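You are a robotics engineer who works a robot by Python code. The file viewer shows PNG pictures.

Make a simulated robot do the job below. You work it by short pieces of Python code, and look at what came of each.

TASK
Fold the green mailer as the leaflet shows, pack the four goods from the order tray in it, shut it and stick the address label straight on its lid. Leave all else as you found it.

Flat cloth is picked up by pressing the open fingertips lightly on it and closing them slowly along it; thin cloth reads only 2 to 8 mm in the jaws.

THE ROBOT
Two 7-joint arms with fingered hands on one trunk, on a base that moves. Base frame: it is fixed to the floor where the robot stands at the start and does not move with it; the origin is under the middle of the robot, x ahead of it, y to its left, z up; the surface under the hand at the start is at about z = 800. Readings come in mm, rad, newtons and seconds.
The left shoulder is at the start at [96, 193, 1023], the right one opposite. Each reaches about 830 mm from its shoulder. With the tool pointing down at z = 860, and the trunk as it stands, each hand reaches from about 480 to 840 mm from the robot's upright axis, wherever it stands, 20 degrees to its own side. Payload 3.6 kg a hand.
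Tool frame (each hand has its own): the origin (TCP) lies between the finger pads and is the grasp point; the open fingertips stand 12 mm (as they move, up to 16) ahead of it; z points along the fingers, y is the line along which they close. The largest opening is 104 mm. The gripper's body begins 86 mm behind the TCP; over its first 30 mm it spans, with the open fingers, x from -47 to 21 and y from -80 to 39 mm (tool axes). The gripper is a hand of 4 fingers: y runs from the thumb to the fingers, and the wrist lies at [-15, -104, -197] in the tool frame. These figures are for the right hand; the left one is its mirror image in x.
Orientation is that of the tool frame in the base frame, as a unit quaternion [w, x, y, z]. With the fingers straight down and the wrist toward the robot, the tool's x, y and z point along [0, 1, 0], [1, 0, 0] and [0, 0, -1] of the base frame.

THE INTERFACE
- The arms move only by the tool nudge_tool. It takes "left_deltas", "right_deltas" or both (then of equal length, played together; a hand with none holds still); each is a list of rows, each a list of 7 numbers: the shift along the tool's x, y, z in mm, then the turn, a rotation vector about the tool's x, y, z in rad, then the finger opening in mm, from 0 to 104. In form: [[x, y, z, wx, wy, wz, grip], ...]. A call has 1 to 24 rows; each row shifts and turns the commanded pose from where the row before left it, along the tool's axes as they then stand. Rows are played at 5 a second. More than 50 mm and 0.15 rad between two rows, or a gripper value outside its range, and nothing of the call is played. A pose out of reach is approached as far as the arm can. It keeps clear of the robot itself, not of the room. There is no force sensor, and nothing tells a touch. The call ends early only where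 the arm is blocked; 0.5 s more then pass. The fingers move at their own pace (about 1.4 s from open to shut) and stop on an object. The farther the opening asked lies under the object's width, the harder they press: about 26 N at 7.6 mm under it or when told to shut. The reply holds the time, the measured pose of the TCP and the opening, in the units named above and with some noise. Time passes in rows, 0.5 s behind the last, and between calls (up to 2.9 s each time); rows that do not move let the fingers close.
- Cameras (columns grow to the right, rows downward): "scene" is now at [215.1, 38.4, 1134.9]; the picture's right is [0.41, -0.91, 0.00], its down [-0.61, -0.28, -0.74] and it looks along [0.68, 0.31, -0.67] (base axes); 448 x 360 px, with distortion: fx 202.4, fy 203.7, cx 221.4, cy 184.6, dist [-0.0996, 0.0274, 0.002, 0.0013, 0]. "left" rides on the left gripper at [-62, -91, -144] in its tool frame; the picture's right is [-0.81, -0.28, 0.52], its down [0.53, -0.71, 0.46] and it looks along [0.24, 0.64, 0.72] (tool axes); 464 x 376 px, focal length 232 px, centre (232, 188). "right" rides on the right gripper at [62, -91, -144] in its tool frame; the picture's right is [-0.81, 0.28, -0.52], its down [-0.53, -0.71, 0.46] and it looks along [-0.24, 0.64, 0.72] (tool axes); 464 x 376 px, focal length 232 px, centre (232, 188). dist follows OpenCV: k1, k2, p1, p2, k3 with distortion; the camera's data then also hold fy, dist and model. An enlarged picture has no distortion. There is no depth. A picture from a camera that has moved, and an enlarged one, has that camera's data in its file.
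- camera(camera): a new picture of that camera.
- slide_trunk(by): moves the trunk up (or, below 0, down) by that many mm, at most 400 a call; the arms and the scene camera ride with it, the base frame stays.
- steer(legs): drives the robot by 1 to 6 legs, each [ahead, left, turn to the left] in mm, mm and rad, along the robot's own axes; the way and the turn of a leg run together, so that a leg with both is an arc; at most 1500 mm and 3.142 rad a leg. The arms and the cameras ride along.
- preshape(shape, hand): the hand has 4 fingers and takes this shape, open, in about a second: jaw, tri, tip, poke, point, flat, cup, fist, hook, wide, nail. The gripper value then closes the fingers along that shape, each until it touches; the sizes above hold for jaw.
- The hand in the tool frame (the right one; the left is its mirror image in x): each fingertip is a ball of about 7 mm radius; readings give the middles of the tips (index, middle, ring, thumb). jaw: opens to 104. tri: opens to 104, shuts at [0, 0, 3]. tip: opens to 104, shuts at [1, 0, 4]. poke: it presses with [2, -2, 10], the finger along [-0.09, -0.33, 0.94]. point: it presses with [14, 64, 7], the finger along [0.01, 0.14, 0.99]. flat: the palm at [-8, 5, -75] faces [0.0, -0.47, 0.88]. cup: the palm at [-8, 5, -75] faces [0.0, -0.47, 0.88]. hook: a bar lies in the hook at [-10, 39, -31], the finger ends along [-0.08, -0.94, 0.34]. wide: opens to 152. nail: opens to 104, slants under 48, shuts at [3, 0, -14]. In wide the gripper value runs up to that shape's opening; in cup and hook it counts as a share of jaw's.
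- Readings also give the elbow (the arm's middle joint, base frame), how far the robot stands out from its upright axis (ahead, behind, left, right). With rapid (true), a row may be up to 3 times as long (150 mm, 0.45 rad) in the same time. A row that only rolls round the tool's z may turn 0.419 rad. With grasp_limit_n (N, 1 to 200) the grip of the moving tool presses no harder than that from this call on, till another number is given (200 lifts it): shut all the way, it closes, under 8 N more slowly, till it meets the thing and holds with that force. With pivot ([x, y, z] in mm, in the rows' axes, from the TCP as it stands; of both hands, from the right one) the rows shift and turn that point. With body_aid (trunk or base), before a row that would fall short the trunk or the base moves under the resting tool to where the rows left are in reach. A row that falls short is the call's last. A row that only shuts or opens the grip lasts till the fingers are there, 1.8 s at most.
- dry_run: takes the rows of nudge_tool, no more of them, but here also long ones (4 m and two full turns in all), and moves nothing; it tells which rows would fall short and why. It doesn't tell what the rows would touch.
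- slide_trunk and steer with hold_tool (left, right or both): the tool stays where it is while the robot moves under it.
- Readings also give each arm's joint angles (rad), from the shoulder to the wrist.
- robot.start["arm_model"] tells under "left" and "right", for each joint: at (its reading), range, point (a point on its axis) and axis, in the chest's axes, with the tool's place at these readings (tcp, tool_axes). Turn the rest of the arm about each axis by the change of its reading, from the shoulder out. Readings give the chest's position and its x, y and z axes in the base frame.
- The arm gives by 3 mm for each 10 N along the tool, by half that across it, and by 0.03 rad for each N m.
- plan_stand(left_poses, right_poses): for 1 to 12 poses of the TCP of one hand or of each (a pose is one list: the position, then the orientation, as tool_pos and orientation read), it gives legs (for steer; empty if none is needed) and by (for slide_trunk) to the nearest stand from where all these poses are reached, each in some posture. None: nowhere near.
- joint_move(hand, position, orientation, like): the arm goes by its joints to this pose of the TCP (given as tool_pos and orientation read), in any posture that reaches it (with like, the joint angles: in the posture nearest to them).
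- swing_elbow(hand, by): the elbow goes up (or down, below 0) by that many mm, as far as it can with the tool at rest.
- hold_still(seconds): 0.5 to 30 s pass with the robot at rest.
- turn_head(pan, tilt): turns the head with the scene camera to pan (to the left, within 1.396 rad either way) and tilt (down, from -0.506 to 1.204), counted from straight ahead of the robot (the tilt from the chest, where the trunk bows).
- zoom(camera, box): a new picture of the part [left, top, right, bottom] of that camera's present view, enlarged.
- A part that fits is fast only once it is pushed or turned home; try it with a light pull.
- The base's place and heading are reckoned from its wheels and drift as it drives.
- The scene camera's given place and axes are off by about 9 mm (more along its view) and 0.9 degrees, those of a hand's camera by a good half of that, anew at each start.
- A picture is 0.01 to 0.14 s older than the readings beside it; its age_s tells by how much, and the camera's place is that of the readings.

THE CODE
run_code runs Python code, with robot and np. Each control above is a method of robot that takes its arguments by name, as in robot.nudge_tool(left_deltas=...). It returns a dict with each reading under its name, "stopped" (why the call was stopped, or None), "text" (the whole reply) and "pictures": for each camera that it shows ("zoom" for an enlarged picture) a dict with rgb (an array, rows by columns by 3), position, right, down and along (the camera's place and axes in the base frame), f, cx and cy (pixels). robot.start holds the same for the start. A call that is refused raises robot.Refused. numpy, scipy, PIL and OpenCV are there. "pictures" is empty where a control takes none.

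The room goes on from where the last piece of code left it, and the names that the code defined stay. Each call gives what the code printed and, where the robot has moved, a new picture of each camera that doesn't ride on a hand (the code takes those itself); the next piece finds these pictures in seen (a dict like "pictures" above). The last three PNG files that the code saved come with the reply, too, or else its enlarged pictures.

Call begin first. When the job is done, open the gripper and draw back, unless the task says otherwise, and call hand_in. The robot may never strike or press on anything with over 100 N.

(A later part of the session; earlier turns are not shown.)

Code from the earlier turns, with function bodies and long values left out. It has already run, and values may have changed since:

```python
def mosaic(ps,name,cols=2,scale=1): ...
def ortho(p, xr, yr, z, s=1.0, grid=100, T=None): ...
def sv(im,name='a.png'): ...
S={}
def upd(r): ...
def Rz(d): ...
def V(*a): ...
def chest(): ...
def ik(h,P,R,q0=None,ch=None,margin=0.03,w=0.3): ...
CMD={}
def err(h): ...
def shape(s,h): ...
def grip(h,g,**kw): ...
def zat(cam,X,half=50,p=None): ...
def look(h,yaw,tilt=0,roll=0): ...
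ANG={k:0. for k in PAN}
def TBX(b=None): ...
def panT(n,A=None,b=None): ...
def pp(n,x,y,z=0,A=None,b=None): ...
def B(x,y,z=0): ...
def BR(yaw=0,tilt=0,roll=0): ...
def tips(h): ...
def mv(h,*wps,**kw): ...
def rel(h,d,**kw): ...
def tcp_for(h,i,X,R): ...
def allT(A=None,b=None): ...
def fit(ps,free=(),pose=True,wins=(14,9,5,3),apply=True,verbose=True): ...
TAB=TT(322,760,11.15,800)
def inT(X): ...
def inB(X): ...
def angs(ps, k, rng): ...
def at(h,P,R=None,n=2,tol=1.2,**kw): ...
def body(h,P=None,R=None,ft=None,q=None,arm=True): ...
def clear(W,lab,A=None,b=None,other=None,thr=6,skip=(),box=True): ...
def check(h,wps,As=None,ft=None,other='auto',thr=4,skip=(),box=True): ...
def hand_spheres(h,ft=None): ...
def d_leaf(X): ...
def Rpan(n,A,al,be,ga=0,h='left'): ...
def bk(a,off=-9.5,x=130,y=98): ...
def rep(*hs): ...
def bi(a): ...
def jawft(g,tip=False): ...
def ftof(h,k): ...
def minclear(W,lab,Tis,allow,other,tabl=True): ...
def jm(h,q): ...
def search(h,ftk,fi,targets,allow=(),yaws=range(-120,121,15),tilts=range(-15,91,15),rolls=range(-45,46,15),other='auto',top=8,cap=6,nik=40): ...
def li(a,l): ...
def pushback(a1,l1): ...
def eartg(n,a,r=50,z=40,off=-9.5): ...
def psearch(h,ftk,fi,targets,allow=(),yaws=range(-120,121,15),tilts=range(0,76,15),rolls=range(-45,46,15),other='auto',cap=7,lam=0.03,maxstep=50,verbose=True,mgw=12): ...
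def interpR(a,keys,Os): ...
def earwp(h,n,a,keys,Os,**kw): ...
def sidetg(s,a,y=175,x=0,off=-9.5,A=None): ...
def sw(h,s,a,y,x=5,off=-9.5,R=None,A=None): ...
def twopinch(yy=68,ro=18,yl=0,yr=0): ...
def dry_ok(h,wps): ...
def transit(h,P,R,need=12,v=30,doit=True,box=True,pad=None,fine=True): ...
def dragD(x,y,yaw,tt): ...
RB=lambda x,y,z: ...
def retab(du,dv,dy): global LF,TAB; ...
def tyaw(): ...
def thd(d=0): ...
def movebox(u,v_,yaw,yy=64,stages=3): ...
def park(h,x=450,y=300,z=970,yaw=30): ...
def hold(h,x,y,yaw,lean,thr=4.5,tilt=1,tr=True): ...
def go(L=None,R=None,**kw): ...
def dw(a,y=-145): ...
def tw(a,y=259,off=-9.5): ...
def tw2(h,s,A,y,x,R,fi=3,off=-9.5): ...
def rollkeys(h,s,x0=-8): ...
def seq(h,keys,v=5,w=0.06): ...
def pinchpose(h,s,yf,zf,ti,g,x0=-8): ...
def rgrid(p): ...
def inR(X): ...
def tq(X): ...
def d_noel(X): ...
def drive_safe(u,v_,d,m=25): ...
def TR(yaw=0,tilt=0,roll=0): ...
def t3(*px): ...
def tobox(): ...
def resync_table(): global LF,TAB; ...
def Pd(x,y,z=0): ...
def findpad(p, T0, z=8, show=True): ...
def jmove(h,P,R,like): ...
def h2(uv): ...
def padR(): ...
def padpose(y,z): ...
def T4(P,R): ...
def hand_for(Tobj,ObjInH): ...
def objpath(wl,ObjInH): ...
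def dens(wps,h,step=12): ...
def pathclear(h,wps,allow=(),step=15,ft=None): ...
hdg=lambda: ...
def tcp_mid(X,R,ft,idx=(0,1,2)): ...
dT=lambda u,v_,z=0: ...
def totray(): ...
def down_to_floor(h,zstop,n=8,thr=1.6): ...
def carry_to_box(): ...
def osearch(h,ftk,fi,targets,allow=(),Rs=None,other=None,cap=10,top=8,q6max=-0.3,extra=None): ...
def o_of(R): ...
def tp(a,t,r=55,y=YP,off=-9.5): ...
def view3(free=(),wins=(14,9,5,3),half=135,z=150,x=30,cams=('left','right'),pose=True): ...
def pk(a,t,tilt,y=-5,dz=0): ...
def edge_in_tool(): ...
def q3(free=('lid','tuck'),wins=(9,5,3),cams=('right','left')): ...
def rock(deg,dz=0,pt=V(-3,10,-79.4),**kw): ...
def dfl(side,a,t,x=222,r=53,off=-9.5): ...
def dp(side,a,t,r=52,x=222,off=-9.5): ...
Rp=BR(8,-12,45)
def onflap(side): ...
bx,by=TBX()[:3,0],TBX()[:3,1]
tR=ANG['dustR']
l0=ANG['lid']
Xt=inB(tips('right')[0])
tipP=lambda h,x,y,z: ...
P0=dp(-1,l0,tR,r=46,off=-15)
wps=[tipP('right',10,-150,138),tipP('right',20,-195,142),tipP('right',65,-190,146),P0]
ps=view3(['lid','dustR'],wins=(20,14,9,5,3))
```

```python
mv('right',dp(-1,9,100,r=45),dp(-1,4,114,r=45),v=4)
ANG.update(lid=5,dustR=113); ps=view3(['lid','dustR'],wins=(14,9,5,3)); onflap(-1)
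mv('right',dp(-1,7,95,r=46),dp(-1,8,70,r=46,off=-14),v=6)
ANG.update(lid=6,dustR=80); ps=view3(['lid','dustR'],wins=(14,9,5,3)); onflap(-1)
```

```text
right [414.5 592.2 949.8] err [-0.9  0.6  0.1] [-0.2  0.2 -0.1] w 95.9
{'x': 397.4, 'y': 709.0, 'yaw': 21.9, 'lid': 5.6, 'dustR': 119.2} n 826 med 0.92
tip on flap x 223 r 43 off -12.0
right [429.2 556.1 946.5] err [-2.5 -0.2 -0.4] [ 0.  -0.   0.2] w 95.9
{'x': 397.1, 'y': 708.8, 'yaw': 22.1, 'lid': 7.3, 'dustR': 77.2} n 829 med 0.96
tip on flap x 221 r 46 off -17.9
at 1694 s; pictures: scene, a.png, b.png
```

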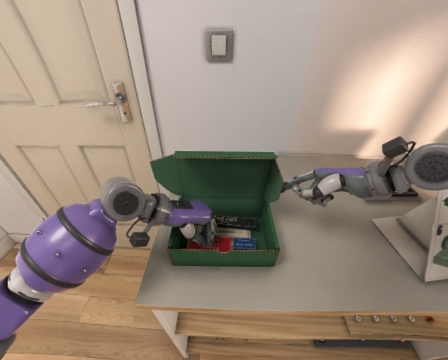

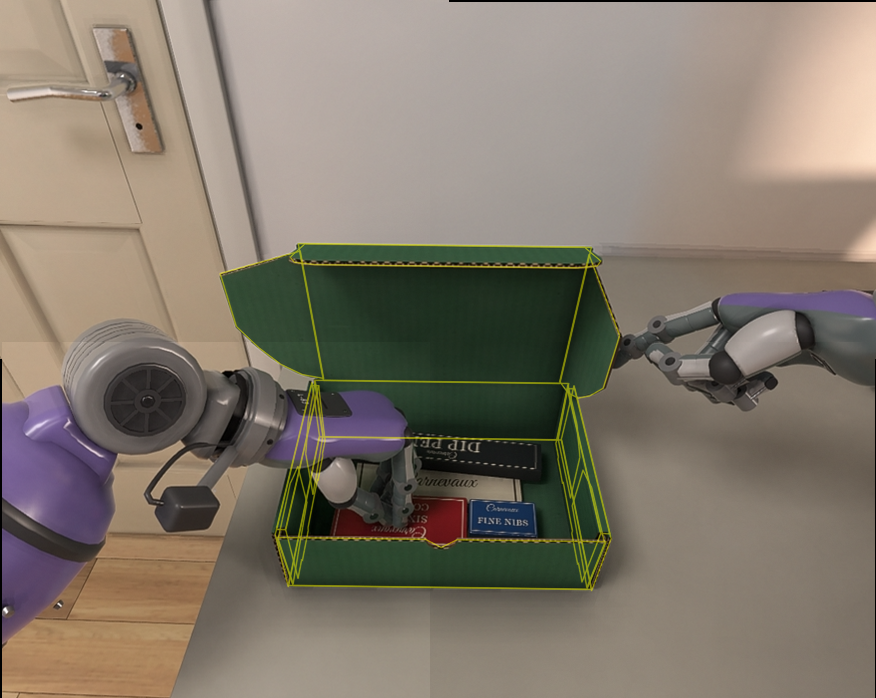

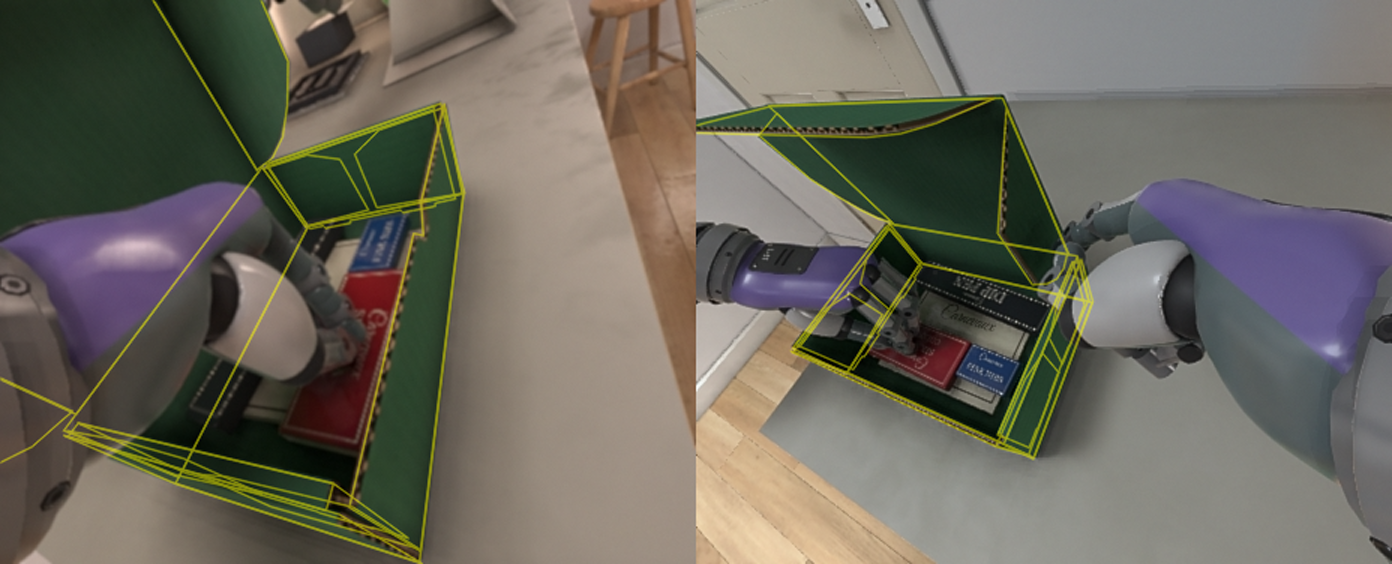

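```python
mv('right',dp(-1,7,85,r=46),dp(-1,6,102,r=46),dp(-1,3,116,r=46),dp(-1,1,125,r=46),v=5)
ANG.update(lid=3,dustR=128); ps=view3(['lid','dustR'],wins=(14,9,5,3)); onflap(-1)
mv('right',dp(-1,5,105,r=46),dp(-1,7,78,r=46,off=-14),v=6)
ANG.update(lid=6,dustR=86); ps=view3(['lid','dustR'],wins=(14,9,5,3)); onflap(-1)
```

```text
right [414.7 600.1 951. ] err [-2.  -1.1 -1.1] [-0.1  0.2 -0.3] w 95.9
{'x': 397.0, 'y': 708.9, 'yaw': 22.1, 'lid': 5.7, 'dustR': 131.6} n 796 med 0.83
tip on flap x 225 r 42 off -13.4
right [425.6 562.1 945.8] err [-1.7  1.5 -0.3] [-0.1 -0.1  0.1] w 95.9
{'x': 396.8, 'y': 709.1, 'yaw': 22.1, 'lid': 7.5, 'dustR': 87.9} n 838 med 0.79
tip on flap x 221 r 41 off -20.1
at 1699 s; pictures: scene, a.png, b.png
```

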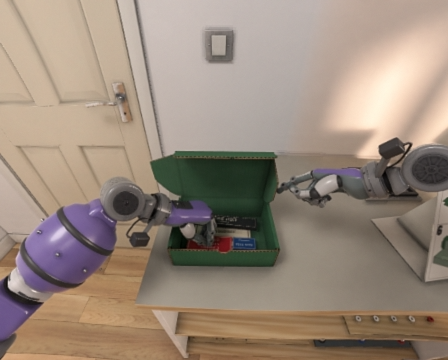

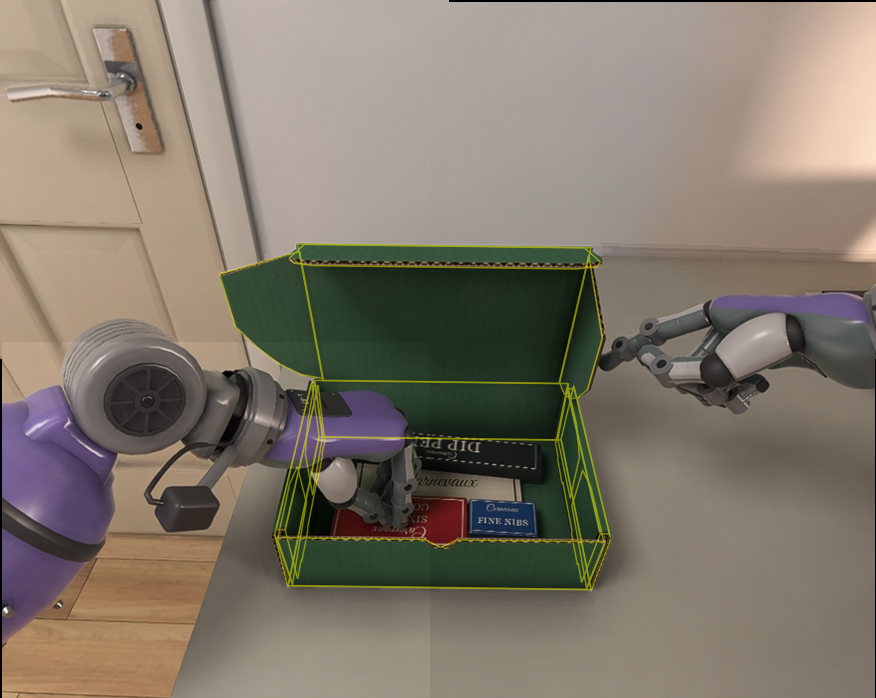

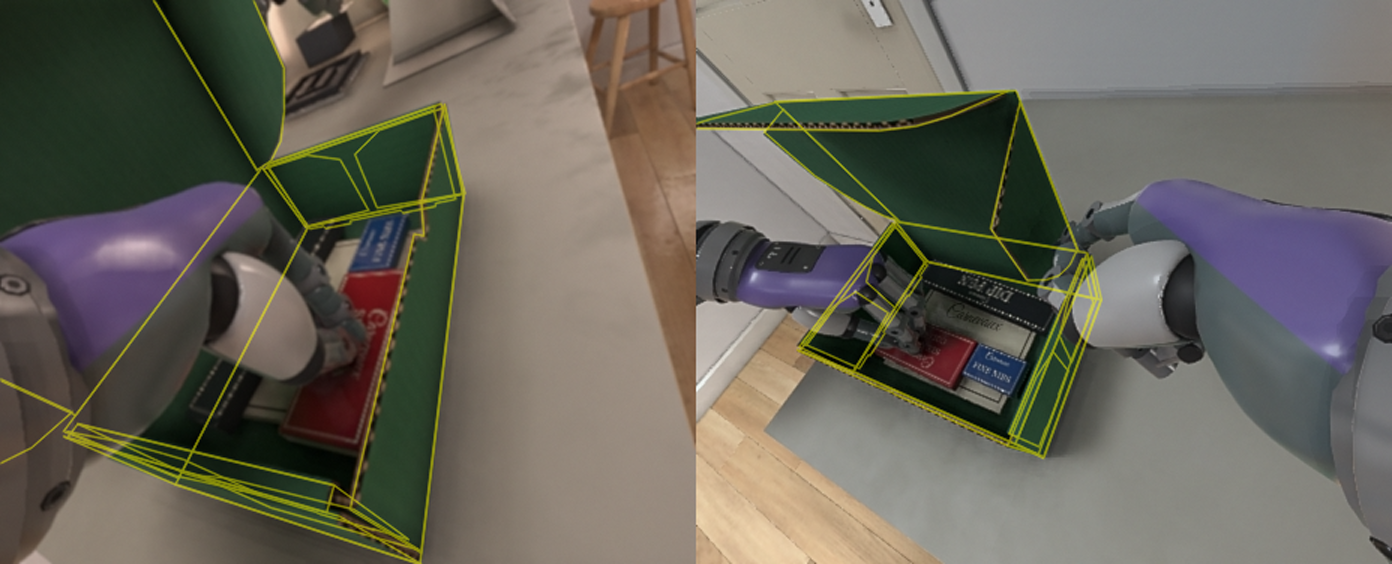

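```python
rel('right',-by*40+V(0,0,25),v=12,quiet=True)
transit('right',RB(420,-260,1130),look(0,hdg()+25,15),fine=False)
rel('left',(0,0,12),v=4,quiet=True)
wps=[(CMD['left'][0]+V(0,0,40),CMD['left'][1]),(CMD['left'][0]+V(0,0,95)-bx*25+by*10,CMD['left'][1])]
pathclear('left',wps,step=15); mv('left',*wps,v=12)
transit('left',RB(420,300,1130),look(0,hdg()-25,15),fine=False)
shape('point','left'); shape('jaw','right'); grip('right',0,grasp_limit_n=20)
ps=view3(['lid','tuck','dustR','dustL'],cams=()); sv(ortho(ps[0],(-80,80),(-120,120),21,3,20,TBX()),'c.png')
Xh=B(-27,8,30)
tg=[(Xh,{'lid':27}),(Xh,{'lid':5,'dustL':130})]
Rs=[(a,b,c) for a in range(0,91,15) for b in range(0,41,10) for c in range(-10,31,10)]
o=osearch('right','jaw0',1,tg,Rs=Rs,top=6,cap=16,extra=lambda o_:-0.05*abs(o_[1])-0.05*abs(o_[2]))
```

```text
['f3-front 26', 'f3-front 29', 'f3-front 33', 't0-front 33', 't0-front 34', 'palm-tuck 30', 'palm-tuck 25', 'palm-tuck 22']
[ 1.23  0.62 -0.52  2.05  1.31 -1.39 -0.05]
left [324.3 733.8 934.7] err [-0.4  1.1  0.6] [ 0.1  0.1 -0.3] w 0.0
{'x': 396.6, 'y': 709.9, 'yaw': 22.0, 'lid': 7.4, 'tuck': 66.1, 'dustR': 87.1, 'dustL': 0.0} n 361 med 0.48
24 24
((0, 0, 20), 10.8, 'f3-front', 0.43, array([ 1.7 ,  0.61, -1.51,  2.08,  0.54, -1.24,  1.7 ]))
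((0, 0, 10), 9.3, 'f3-front', 0.47, array([ 1.54,  0.48, -1.32,  2.04,  0.49, -1.52,  1.48]))
((15, 0, 10), 9.1, 'wrist-tuck', 0.48, array([ 1.83,  0.58, -1.61,  2.04,  0.68, -1.17,  1.42]))
((0, 0, 0), 8.3, 'f3-front', 0.35, array([ 1.66,  0.38, -1.44,  1.97,  0.53, -1.65,  1.48]))
((30, 0, 0), 6.7, 'wrist-tuck', 0.5, array([ 1.75,  0.55, -1.52,  2.02,  0.7 , -1.22,  1.04]))
((0, 0, 30), 8.1, 'f3-front', 0.41, array([ 1.65,  0.71, -1.51,  2.1 ,  0.5 , -1.03,  1.78]))
at 1717 s; pictures: scene, a.png, c.png
```

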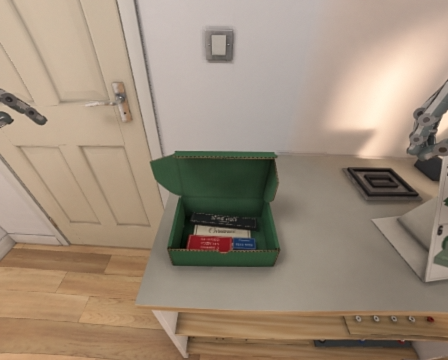

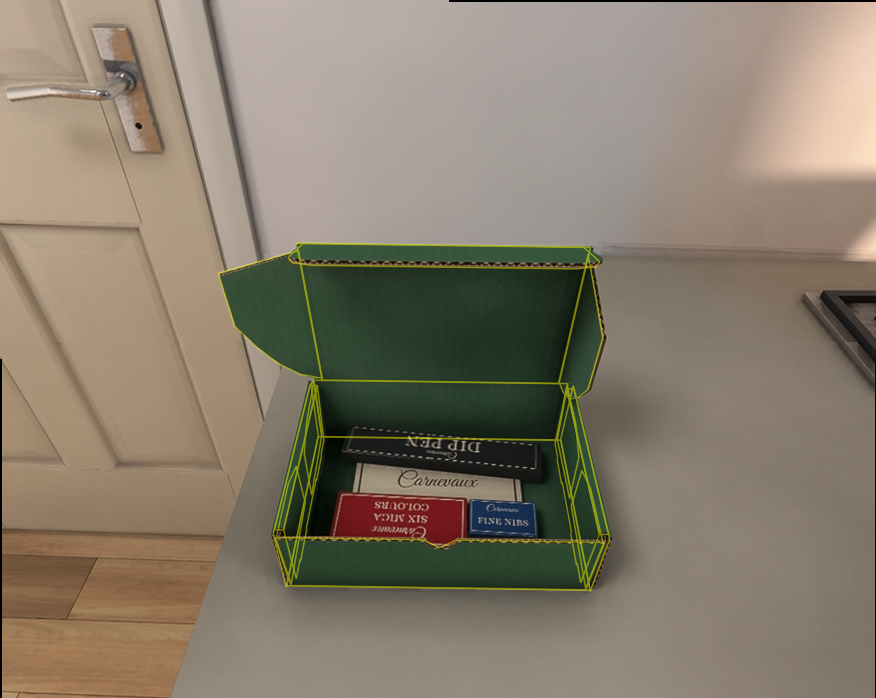

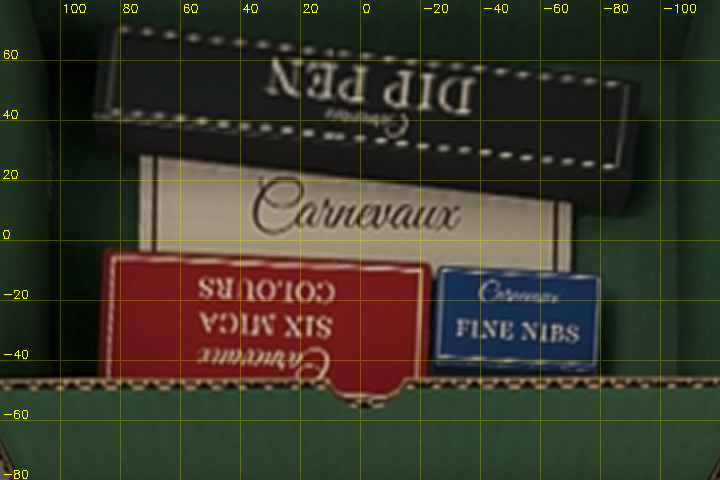

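```python
bx,by=TBX()[:3,0],TBX()[:3,1]
Rh=BR(8,2,6); Ph=tcp_for('right',1,B(-23,14,30.5+6),Rh)
print([inB(Ph+Rh@np.array(t_)).round(0) for t_ in S['right_fingertips']])
transit('right',Ph+V(0,0,85)-bx*15,Rh)
wps=[(Ph+V(0,0,45),Rh),(Ph,Rh)]; pathclear('right',wps,step=15)
mv('right',wps[0],v=12,quiet=True); at('right',Ph,Rh,v=10)
for i in range(14):
    rel('right',(0,0,-1.5),quiet=True); e=err('right')[0][2]
    if e>7: break
print(e,[inB(w).round(1) for w in tips('right')])
Rp=BR(-8,-14,-50)
KD=[(7,0),(17,15),(24,35),(20,60),(14,85),(7,105),(3,125)]
for a,t in KD:
    P,_=dp(1,a,t,r=46); q,e=ik('left',P,Rp); W,lab=body('left',P,Rp,hand_spheres('left'),q)
    print(a,t,round(e,1),minclear(W,lab,{n:np.linalg.inv(T) for n,T in allT({'lid':a,'dustL':t}).items()},[('t0','dustL')],body('right')[0]),q.round(2))
```

```text
[array([-25.,  32.,  37.]), array([-23.,  14.,  36.]), array([-20.,  -1.,  38.]), array([-32.,  24.,  38.])]
right at [349.1 717.6 926.6] [ 0.5  0.3 -0.2] [0.1 0.2 0. ]
['palm-tuck 37', 'f3-front 44', 'f3-front 38', 'f3-front 30', 'f3-front 23', 'f3-front 15']
[ 1.64  0.48 -1.41  2.03  0.53 -1.46  1.4 ]
right at [363.3 723.2 842.3] [0.8 0.3 0.5] [-0.1  0.1 -0.1]
9.117284610281786 [array([-24.8,  31.1,  30.3]), array([-23.2,  14.1,  30. ]), array([-18.8,  -1.5,  30.7]), array([-23.7,  22.3,  32.9])]
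7 0 0.0 (np.float64(3.520964939193572), 't3-dustL') [ 1.27  0.86 -0.46  1.66  1.58 -1.27  0.68]
17 15 0.0 (np.float64(-2.0057038592749246), 't3-dustL') [ 1.16  0.89 -0.38  1.77  1.57 -1.27  0.71]
24 35 0.0 (np.float64(4.697480632003039), 't3-dustL') [ 1.06  0.93 -0.34  1.87  1.57 -1.23  0.74]
20 60 0.0 (np.float64(7.999999999999886), 't0-dustL') [ 1.03  0.93 -0.33  1.93  1.55 -1.21  0.79]
14 85 0.0 (np.float64(8.0), 't0-dustL') [ 1.05  0.92 -0.37  1.97  1.51 -1.2   0.85]
7 105 0.0 (np.float64(8.000000000000057), 't0-dustL') [ 1.1   0.86 -0.39  1.97  1.46 -1.23  0.9 ]
3 125 0.0 (np.float64(7.550882912989337), 'f0-dustL') [ 1.18  0.86 -0.48  1.95  1.45 -1.2   0.94]
at 1730 s; pictures: scene
```

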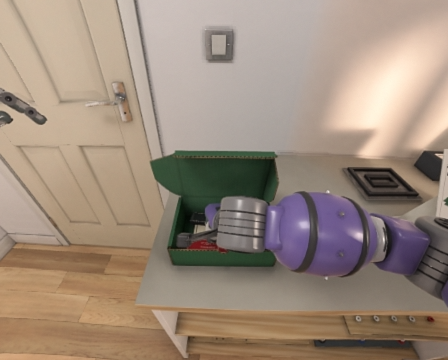

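```python
rel('right',(0,0,1),quiet=True)
Rp=BR(-13,-15,-60)
P0=dp(1,7.4,0,r=51)[0]+bx*8
transit('left',P0+by*30+bx*3+V(0,0,5),Rp)
pathclear('left',[(P0,Rp)],step=10)
at('left',P0,Rp,v=10)
mv('left',dp(1,7,0,r=51),dp(1,13,7,r=51),dp(1,19,15,r=50),dp(1,24,30,r=49),dp(1,23,45,r=47),dp(1,21,60,r=45),v=5)
ANG.update(lid=22,dustL=52); ps=view3(['lid','dustL'],wins=(20,14,9,5,3)); onflap(1)
```

```text
left at [349.9 915.9 957.7] [-0.7 -0.2  0.2] [ 0.1  0.3 -0.1]
['t0-dustL 13', 't0-dustL 10', 't0-dustL 9', 't3-dustL 5']
[ 1.23  0.76 -0.35  1.48  1.7  -1.35  0.54]
left at [358.6 886.7 952. ] [-0.5 -0.4 -0.5] [ 0.1 -0.1  0.3]
left [305.2 848.3 938.6] err [0.4 5.  1.1] [0.3 0.1 1. ] w 0.0
{'x': 396.2, 'y': 709.9, 'yaw': 22.2, 'lid': 23.1, 'dustL': 46.9} n 646 med 0.8
tip on flap x 222 r 45 off -7.8
at 1740 s; pictures: scene, a.png, b.png
```

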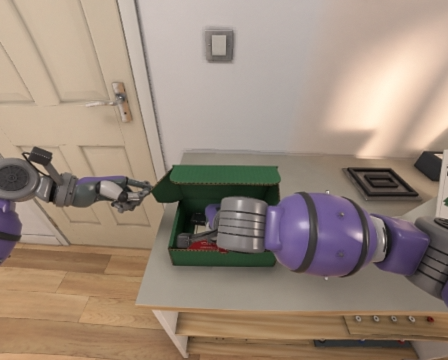

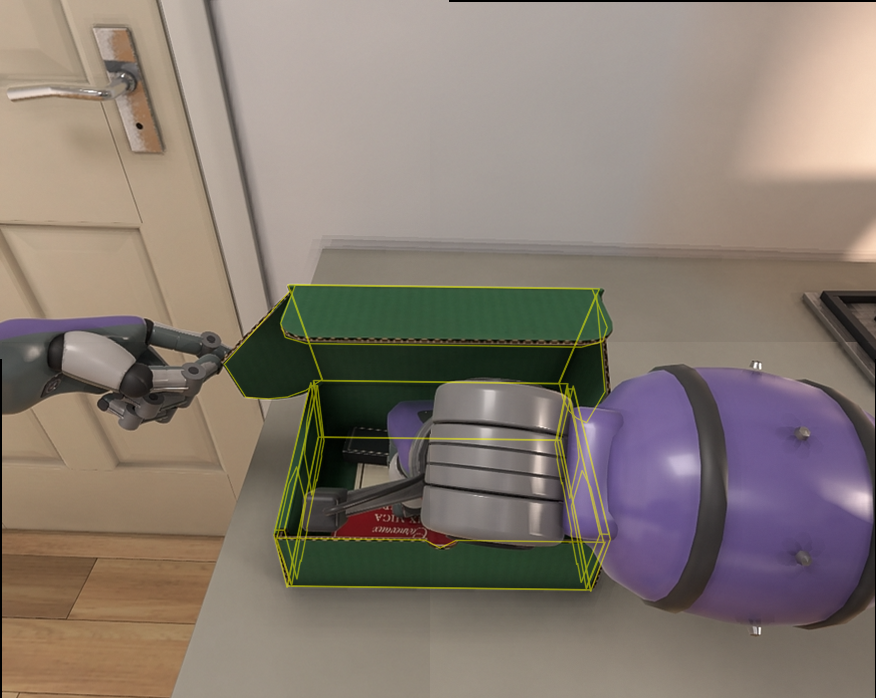

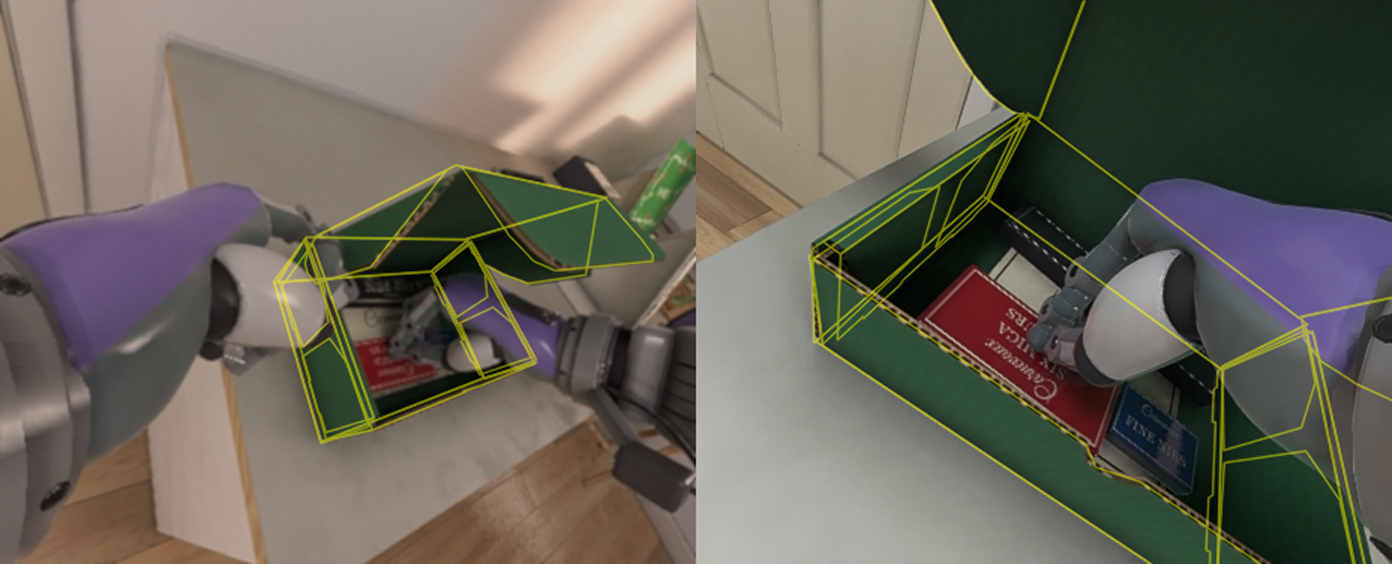

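```python
mv('left',dp(1,17,70,r=44),dp(1,14,86,r=44),v=4)
ANG.update(lid=14,dustL=84); ps=view3(['lid','dustL'],wins=(20,14,9,5,3)); onflap(1)
if ANG['dustL']>75:
    mv('left',dp(1,9,100,r=45),dp(1,4,114,r=46),dp(1,2,121,r=46),v=4)
    ANG.update(lid=5,dustL=124); ps=view3(['lid','dustL'],wins=(14,9,5,3)); onflap(1)
    mv('left',dp(1,5,102,r=46),dp(1,7,74,r=46,off=-14),v=6)
    ANG.update(lid=6,dustL=83); ps=view3(['lid','dustL'],wins=(14,9,5,3)); onflap(1)
```

```text
left [309.1 827.6 942.9] err [0.1 2.3 0.6] [0.2 0.3 0.4] w 96.1
{'x': 396.2, 'y': 709.9, 'yaw': 22.3, 'lid': 15.8, 'dustL': 82.6} n 668 med 1.01
tip on flap x 225 r 43 off -9.2
left [331.4 807.2 951.2] err [-1.8  1.8 -0.3] [0.2 0.5 0.3] w 0.4
{'x': 396.0, 'y': 710.1, 'yaw': 21.8, 'lid': 5.5, 'dustL': 129.0} n 652 med 0.81
tip on flap x 223 r 38 off -13.7
left [312.6 842.1 949. ] err [-0.2 -0.3  0.4] [0.  0.1 0.1] w 96.0
{'x': 396.3, 'y': 709.6, 'yaw': 22.1, 'lid': 11.2, 'dustL': 85.0} n 683 med 0.9
tip on flap x 226 r 38 off -23.7
at 1746 s; pictures: scene, a.png, b.png
```

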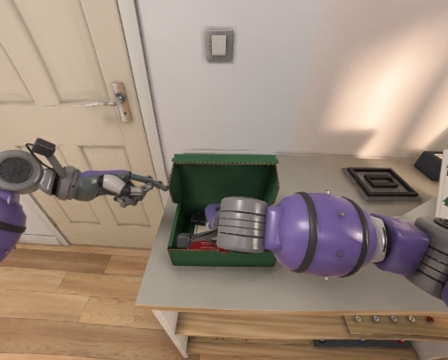

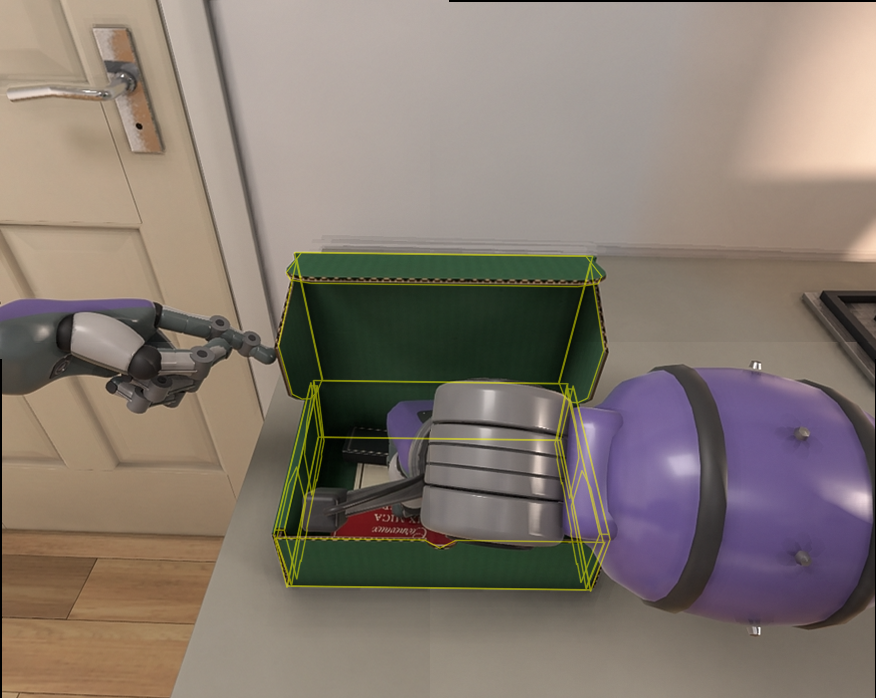

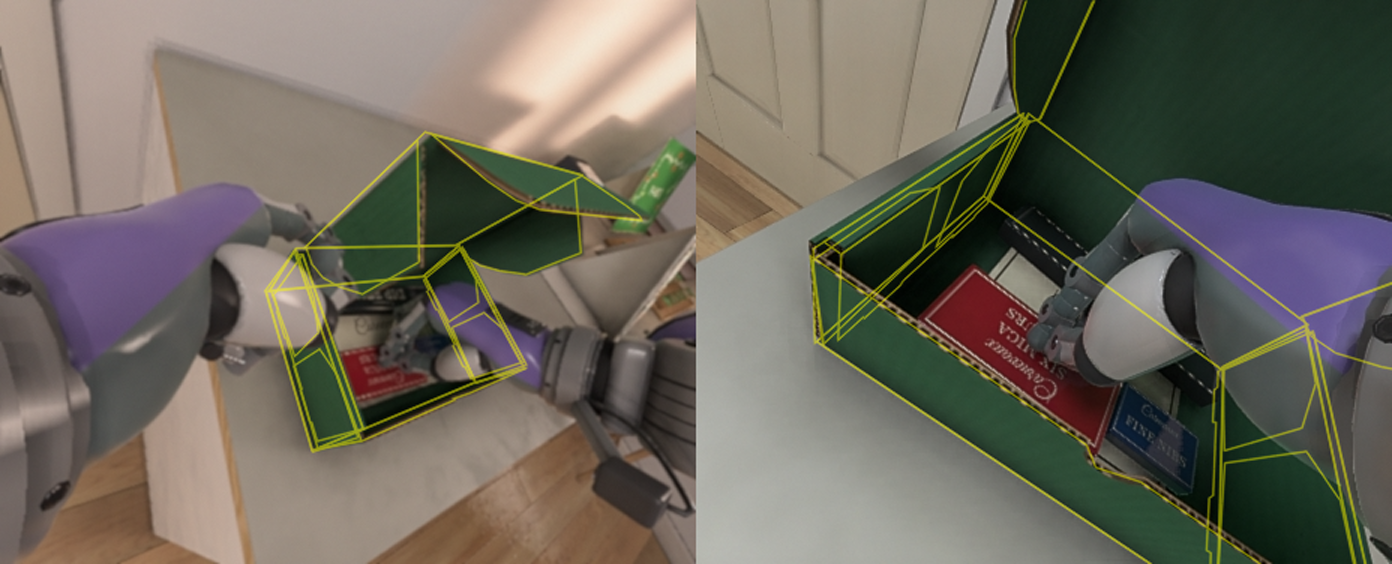

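```python
rel('left',by*40+V(0,0,25),v=12,quiet=True)
transit('left',RB(420,300,1130),look(0,hdg()-25,15),fine=False)
rel('right',(0,0,13),v=4,quiet=True)
wps=[(CMD['right'][0]+V(0,0,40),CMD['right'][1]),(CMD['right'][0]+V(0,0,90)-bx*25,CMD['right'][1])]
pathclear('right',wps,step=15); mv('right',*wps,v=12)
transit('right',RB(420,-260,1130),look(0,hdg()+25,15),fine=False)
ps=view3(['lid','tuck','dustR','dustL','front','outL','outR','back'],cams=())
a=zat('scene',B(20,110,90),30); b=zat('scene',B(20,-110,90),30); mosaic([a,b],'b.png',cols=2,scale=2)
sv(ortho(ps[0],(-100,100),(-135,135),73,3.5,10,TBX()),'c.png')
```

```text
['f3-front 22', 'f3-front 28', 'f3-front 34', 'f3-front 37', 'palm-tuck 35', 'palm-tuck 28', 'palm-tuck 22']
[ 1.82  0.47 -1.33  2.18  0.74 -1.64  1.46]
right [339.  711.2 928.6] err [-0.4 -2.3 -0.7] [-0.   0.1  0. ] w 0.1
{'x': 397.2, 'y': 707.8, 'yaw': 22.3, 'lid': 7.6, 'tuck': 66.3, 'dustR': 88.5, 'dustL': 83.9, 'front': 86.7, 'outL': 89.4, 'outR': 90.8, 'back': 90.0} n 367 med 0.36
at 1758 s; pictures: scene, a.png, b.png, c.png
```

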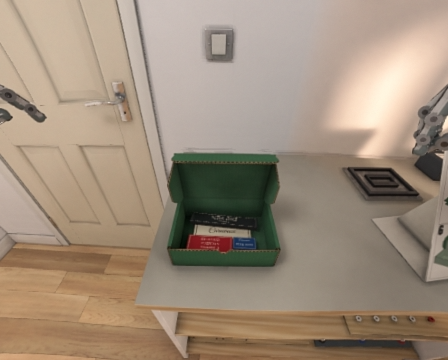

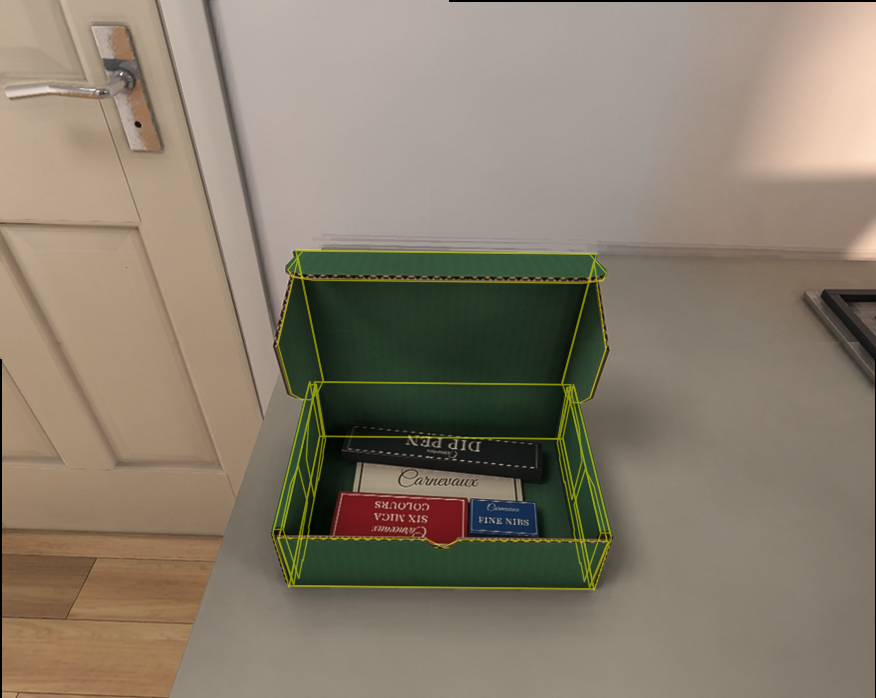

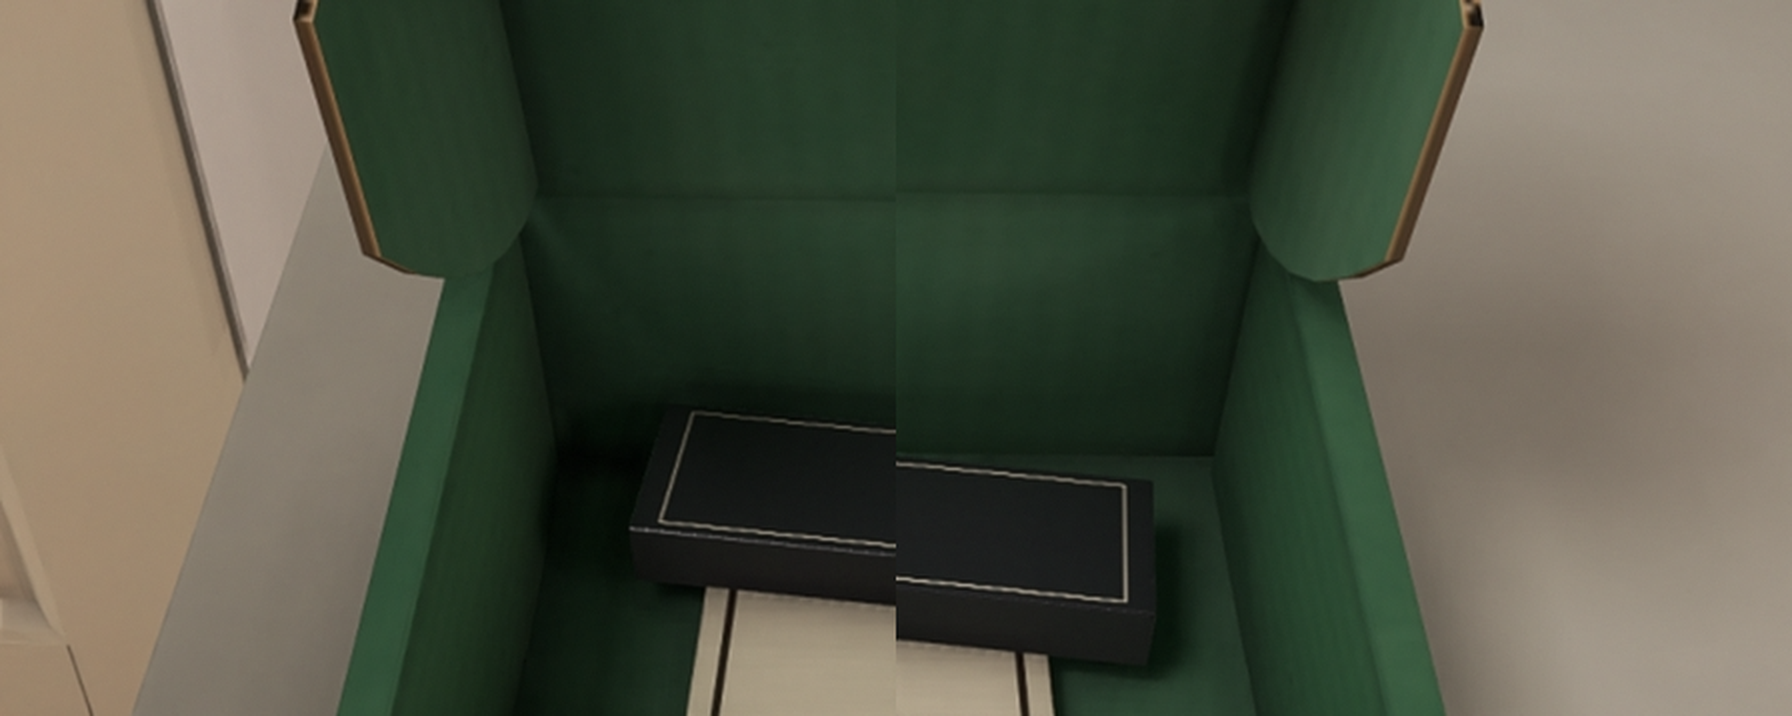

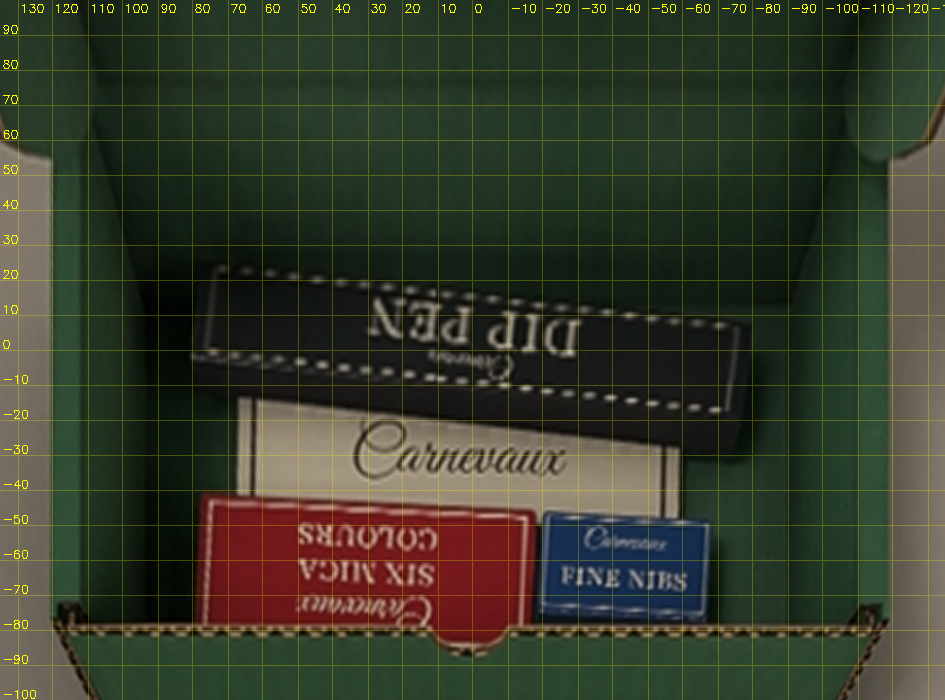

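```python
bx,by=TBX()[:3,0],TBX()[:3,1]
grip('right',48,grasp_limit_n=60); ftC=np.array(S['right_fingertips']); print(ftC)
ftC=np.array([[6,31,4],[-11,31,4],[-28,31.5,0],[0,-31,3.]])
YC=55
def closepose(a,phi=104,r=45,s=0,y=YC,dt=0):
    A={'lid':a,'tuck':phi}; T=panT('lid',A); Th=pp('tuck',298.5+r,y,-9.5,A); tl=(np.linalg.inv(T)@np.r_[Th,1])[:3]
    d=62.0; dz=tl[2]+9.5; F=(T@V(tl[0]-np.sqrt(d*d-dz*dz),y,-9.5,1))[:3]
    u=(F-Th)/d; tilt=np.degrees(np.arctan2(u[2],u@bx))+0.9; R=BR(0,tilt+dt)
    ref=V(0,31,4); P=F-R@ref-R[:,2]*s
    return P,R
q=np.array(S['right_joint angles']); hsR=hand_spheres('right',ftC); oth=[]
for a,s_,ph in [(8,45,66),(8,0,104),(25,0,104),(45,0,104),(64,0,104),(69,0,104)]:
    P,R=closepose(a,s=s_); q,e=ik('right',P,R,q); W,lab=body('right',P,R,hsR,q); oth.append(W)
    print(a,o_of(R),inB(P).round(),round(e,1),q.round(2),minclear(W,lab,{n:np.linalg.inv(T) for n,T in allT({'lid':a,'tuck':ph}).items()},[('t0','lid'),('t1','lid'),('t2','lid'),('t3','tuck')],None), 'tip',inB(pp('tuck',366,0,-1.5,{'lid':a,'tuck':ph})).round(1))
Xs=B(76.5+1.5+8.5,68,52)
tg=[(Xs,{'lid':4}),(Xs,{'lid':60})]
Rs=[(a,b,c) for a in range(-120,1,15) for b in range(-30,61,15) for c in range(-75,16,15)]
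o=osearch('left','point',0,tg,allow=[('t0','back')],Rs=Rs,other=np.vstack(oth[1:3]),top=8,cap=8)
```

```text
[[  6.9  31.    4.5]
 [-11.1  31.4   4.7]
 [-28.   32.1   0.4]
 [  0.  -32.3   2.6]]
8 (0, -18, 0) [ 54.  55. 249.] 0.0 [ 2.2   0.09 -1.23  1.19  1.22 -1.77  1.03] (np.float64(21.785952660710773), 't0-tuck') tip [ -8.9   0.  240.5]
8 (0, -18, 0) [ 41.  55. 206.] 0.0 [ 2.13  0.15 -1.29  1.33  1.21 -1.72  1.12] (np.float64(8.0), 't0-lid') tip [ -7.6  -0.  196.6]
25 (0, -1, 0) [  3.  55. 190.] 0.0 [ 2.15  0.27 -1.43  1.81  1.01 -1.67  1.48] (np.float64(8.000000000000114), 't0-lid') tip [-40.    0.  166.6]
45 (0, 19, 0) [-32.  55. 158.] 0.0 [ 2.23  0.25 -1.75  2.15  0.67 -1.73  1.92] (np.float64(8.0), 't0-lid') tip [-65.   -0.  121.2]
64 (0, 38, 0) [-54.  55. 118.] 0.0 [ 2.31 -0.02 -2.18  2.22  0.42 -1.94  2.39] (np.float64(7.999999999999773), 't1-lid') tip [-73.    0.   72.5]
69 (0, 43, 0) [-57.  55. 106.] 0.0 [ 2.36 -0.17 -2.32  2.2   0.46 -1.98  2.59] (np.float64(1.4224530756639435), 't3-front') tip [-72.4   0.   59.5]
0 0
at 1759 s; pictures: scene
```

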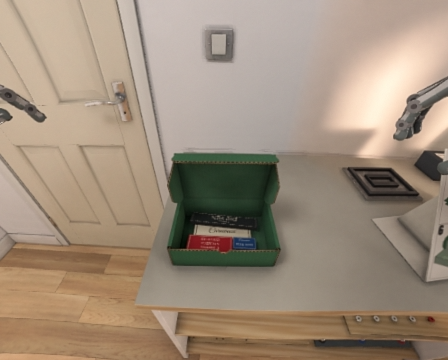

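```python
Rs=[(a,b,c) for a in range(-105,1,15) for b in range(-30,46,15) for c in range(-75,1,15)]
for fi in (0,2):
  for yy in (72,88):
    Xs=B(76.5+1.5+8.5,yy,48); tg=[(Xs,{'lid':2}),(Xs,{'lid':60})]
    print(fi,yy); o=osearch('left','jaw104',fi,tg,allow=[('t0','back'),('t1','back'),('t2','back')],Rs=Rs,other=np.vstack(oth[1:3]),top=3,cap=8)
```

```text
0 72
28 28
((-60, 0, -30), 8.1, 'f0-back', 0.47, array([ 1.59,  0.42, -0.74,  0.86,  1.63, -1.54, -0.65]))
((-45, -15, -45), 8.5, 't0-back', 0.44, array([ 1.62,  0.43, -0.81,  0.85,  1.68, -1.56, -0.18]))
((-45, -15, -30), 8.5, 't0-back', 0.48, array([ 1.59,  0.48, -0.81,  1.11,  1.48, -1.53, -0.12]))
0 88
32 32
((-60, 0, -30), 8.1, 'f0-back', 0.44, array([ 1.59,  0.43, -0.7 ,  0.84,  1.61, -1.57, -0.68]))
((-45, -15, -30), 8.5, 't0-back', 0.42, array([ 1.56,  0.47, -0.7 ,  1.1 ,  1.42, -1.59, -0.16]))
((-45, 0, -45), 8.5, 't0-back', 0.5, array([ 1.43,  0.47, -0.55,  0.94,  1.67, -1.51, -0.39]))
2 72
0 0
2 88
3 3
((-30, -30, -75), 3.5, 't3-dustL', 0.42, array([ 1.42,  0.42, -0.46,  0.95,  1.69, -1.59,  0.46]))
((-30, -30, -60), 2.5, 't3-dustL', 0.52, array([ 1.61,  0.52, -0.87,  1.01,  1.83, -1.48,  0.39]))
((-30, -15, -75), 2.2, 't0-lid', 0.6, array([ 1.32,  0.52, -0.53,  1.06,  1.92, -1.4 ,  0.21]))
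at 1759 s; pictures: none, as the robot has not moved
```

```python
cp,cR=chest(); Rs_=BR(-45,-15,-35); Xs=B(86.5,70,48); Ps=Xs-Rs_@ftof('left','jaw104')[0]
for dx in (-30,0):
  for dy in (0,70):
    for dz in (0,-60,-110):
        ch=(cp+bx*dx+by*dy+V(0,0,dz),cR); q=np.array(S['right_joint angles']); out=[]
        for a,s_,dt in [(8,50,0),(25,0,0),(45,0,0),(68,0,0),(90,0,-40)]:
            P,R=closepose(a,s=s_,dt=dt); q,e=ik('right',P,R,q,ch); out.append('%.2f%s'%(jm('right',q),'!' if e>1 else ''))
        ql,e=ik('left',Ps,Rs_,np.array([1.6,0.45,-0.8,1,1.5,-1.5,-0.2]),ch)
        print(dx,dy,dz,out,q.round(1),'| left',round(e,1),round(jm('left',ql),2),ql[3].round(2))
```

```text
-30 0 0 ['0.29', '0.30', '0.29', '0.04', '0.23'] [ 2.1  0.2 -2.   2.1  0.4 -1.8  2.1] | left 0.0 0.45 0.74
-30 0 -60 ['0.22', '0.22', '0.23', '0.03', '0.18'] [ 2.2  0.2 -1.8  2.2  0.5 -1.8  2. ] | left 0.0 0.32 0.82
-30 0 -110 ['0.24', '0.27', '0.29', '0.12', '0.29'] [ 2.4  0.2 -1.9  2.2  0.7 -1.7  2.1] | left 0.0 0.25 0.83
-30 70 0 ['0.28', '0.34', '0.29', '0.10', '0.21'] [ 1.9  0.5 -1.9  2.3  0.2 -1.8  1.9] | left 0.0 0.57 0.77
-30 70 -60 ['0.22', '0.28', '0.30', '0.09', '0.14'] [ 2.3  0.4 -2.   2.4  0.5 -1.7  2.1] | left 0.0 0.47 0.84
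-30 70 -110 ['0.19', '0.25', '0.31', '0.08', '0.12'] [ 2.5  0.4 -1.9  2.4  0.7 -1.7  2.1] | left 0.0 0.38 0.85
0 0 0 ['0.24', '0.25', '0.22', '0.03', '0.30'] [ 2.3 -0.  -2.2  2.2  0.6 -1.7  2.4] | left 0.0 0.47 1.03
0 0 -60 ['0.21', '0.23', '0.22', '0.03', '0.24'] [ 2.4  0.1 -2.   2.3  0.7 -1.7  2.3] | left 0.0 0.37 1.09
0 0 -110 ['0.19', '0.23', '0.24', '0.05', '0.22'] [ 2.5  0.1 -1.9  2.3  0.8 -1.8  2.2] | left 0.0 0.27 1.09
0 70 0 ['0.23', '0.28', '0.19', '0.03', '0.11'] [ 1.7  0.5 -1.7  2.4  0.  -1.9  1.7] | left 0.0 0.58 1.05
0 70 -60 ['0.19', '0.25', '0.20', '0.03', '0.06'] [ 2.5  0.3 -2.2  2.5  0.6 -1.7  2.4] | left 0.0 0.46 1.1
0 70 -110 ['0.15', '0.21', '0.24', '0.03!', '0.03'] [ 2.5  0.4 -1.9  2.5  0.7 -1.8  2.1] | left 0.0 0.36 1.11
at 1759 s; pictures: none, as the robot has not moved
```

```python
rb=V(*S['robot x, y, heading'][:2],0)
for dx,dy,dh,dz in [(-35,40,-10,0),(-35,40,-15,0),(-45,60,-15,-30),(-45,90,-18,-30),(-60,60,-18,-40),(-35,90,-12,-40)]:
        Rd=Rz(dh); ch=(rb+Rd@(cp-rb)+bx*dx+by*dy+V(0,0,dz),Rd@cR); q=np.array(S['right_joint angles']); out=[]
        for a,s_,dt in [(8,50,0),(25,0,0),(45,0,0),(68,0,0),(90,0,-40)]:
            P,R=closepose(a,s=s_,dt=dt); q,e=ik('right',P,R,q,ch); out.append('%.2f%s'%(jm('right',q),'!' if e>1 else ''))
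            if a==8: q4=q[3]
        ql,e=ik('left',Ps,Rs_,np.array([1.6,0.45,-0.8,1,1.5,-1.5,-0.2]),ch)
        print(dx,dy,dh,dz,out,q4.round(2),q.round(1),'| left',round(e,1),round(jm('left',ql),2),ql[3].round(2))
```

```text
-35 40 -10 0 ['0.24', '0.54', '0.51', '0.22', '0.42'] 0.73 [ 2.3  0.  -2.1  2.1  0.5 -1.5  2.2] | left 0.0 0.46 1.03
-35 40 -15 0 ['0.03', '0.43', '0.46', '0.25', '0.29'] 0.46 [ 2.4 -0.1 -2.2  2.   0.5 -1.4  2.3] | left 0.0 0.42 1.14
-45 60 -15 -30 ['0.03!', '0.46', '0.49', '0.31', '0.35'] 0.37 [ 2.5 -0.  -2.2  2.1  0.5 -1.4  2.3] | left 0.0 0.42 1.11
-45 90 -18 -30 ['0.03!', '0.48', '0.49', '0.33', '0.37'] 0.36 [ 2.5 -0.  -2.2  2.1  0.5 -1.3  2.3] | left 0.0 0.45 1.17
-60 60 -18 -40 ['0.03!', '0.36', '0.46', '0.30', '0.33'] 0.43 [ 2.5 -0.1 -2.1  2.   0.6 -1.3  2.2] | left 0.0 0.38 1.06
-35 90 -12 -40 ['0.28', '0.57', '0.44', '0.26', '0.29'] 0.69 [ 2.4  0.2 -2.1  2.2  0.5 -1.5  2.2] | left 0.0 0.47 1.12
at 1759 s; pictures: none, as the robot has not moved
```

```python
BOXT=np.linalg.inv(TAB)@TBX()
t=rb+bx*-35+by*55; u,v_,_=inT(t)
drive_safe(u,v_,hdg()-10-tyaw())
upd(robot.turn_head(pan=0.08,tilt=0.7))
shape('jaw','left'); grip('left',104,grasp_limit_n=60)
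ps=view3(['lid','tuck'],cams=(),wins=(20,14,9,5,3)); resync_table(); bx,by=TBX()[:3,0],TBX()[:3,1]
Rs_=BR(-45,-15,-35); Ps=tcp_for('left',0,B(86.5,70,48),Rs_)
print([inB(Ps+Rs_@np.array(t_)).round(0) for t_ in S['left_fingertips']])
pre=Ps+by*70+bx*22+V(0,0,45)
transit('left',pre,Rs_)
wps=[(Ps+bx*14+by*30+V(0,0,10),Rs_),(Ps+bx*6,Rs_)]; pathclear('left',wps,step=15)
mv('left',wps[0],v=12,quiet=True); at('left',*wps[1],v=8)
ps=view3(['lid','tuck'],cams=('left',)); print([inB(w).round(1) for w in tips('left')])
```

```text
drive clearance (np.float64(155.18142157421798), 'x-tuck')
robot [-138.7, 548.0, 0.226] None
{'x': 396.5, 'y': 709.0, 'yaw': 22.3, 'lid': 7.8, 'tuck': 65.9} n 367 med 0.38
drift [-0.4  1.2] 0.04
[array([86., 70., 48.]), array([94., 80., 37.]), array([105.,  92.,  31.]), array([ 10., 153.,  76.])]
left at [394.3 906.6 908.1] [ 0.6 -1.1  0.1] [ 0.1 -0.2  0. ]
['t0-outL 24', 't0-outL 18', 't0-back 17', 't0-back 15', 't0-back 12', 't0-back 9', 't0-back 7']
[ 1.59  0.53 -0.73  0.98  1.52 -1.5  -0.11]
left at [405.7 836.2 862.7] [ 0.3 -0.7 -0.3] [ 0.2 -0.3  0. ]
{'x': 396.6, 'y': 708.9, 'yaw': 22.4, 'lid': 7.9, 'tuck': 65.6} n 516 med 0.72
[array([92.6, 69.3, 47.9]), array([100.2,  79.7,  36.9]), array([111.6,  91.4,  31. ]), array([ 15.6, 152.3,  75.5])]
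at 1771 s; pictures: scene, a.png, b.png
```

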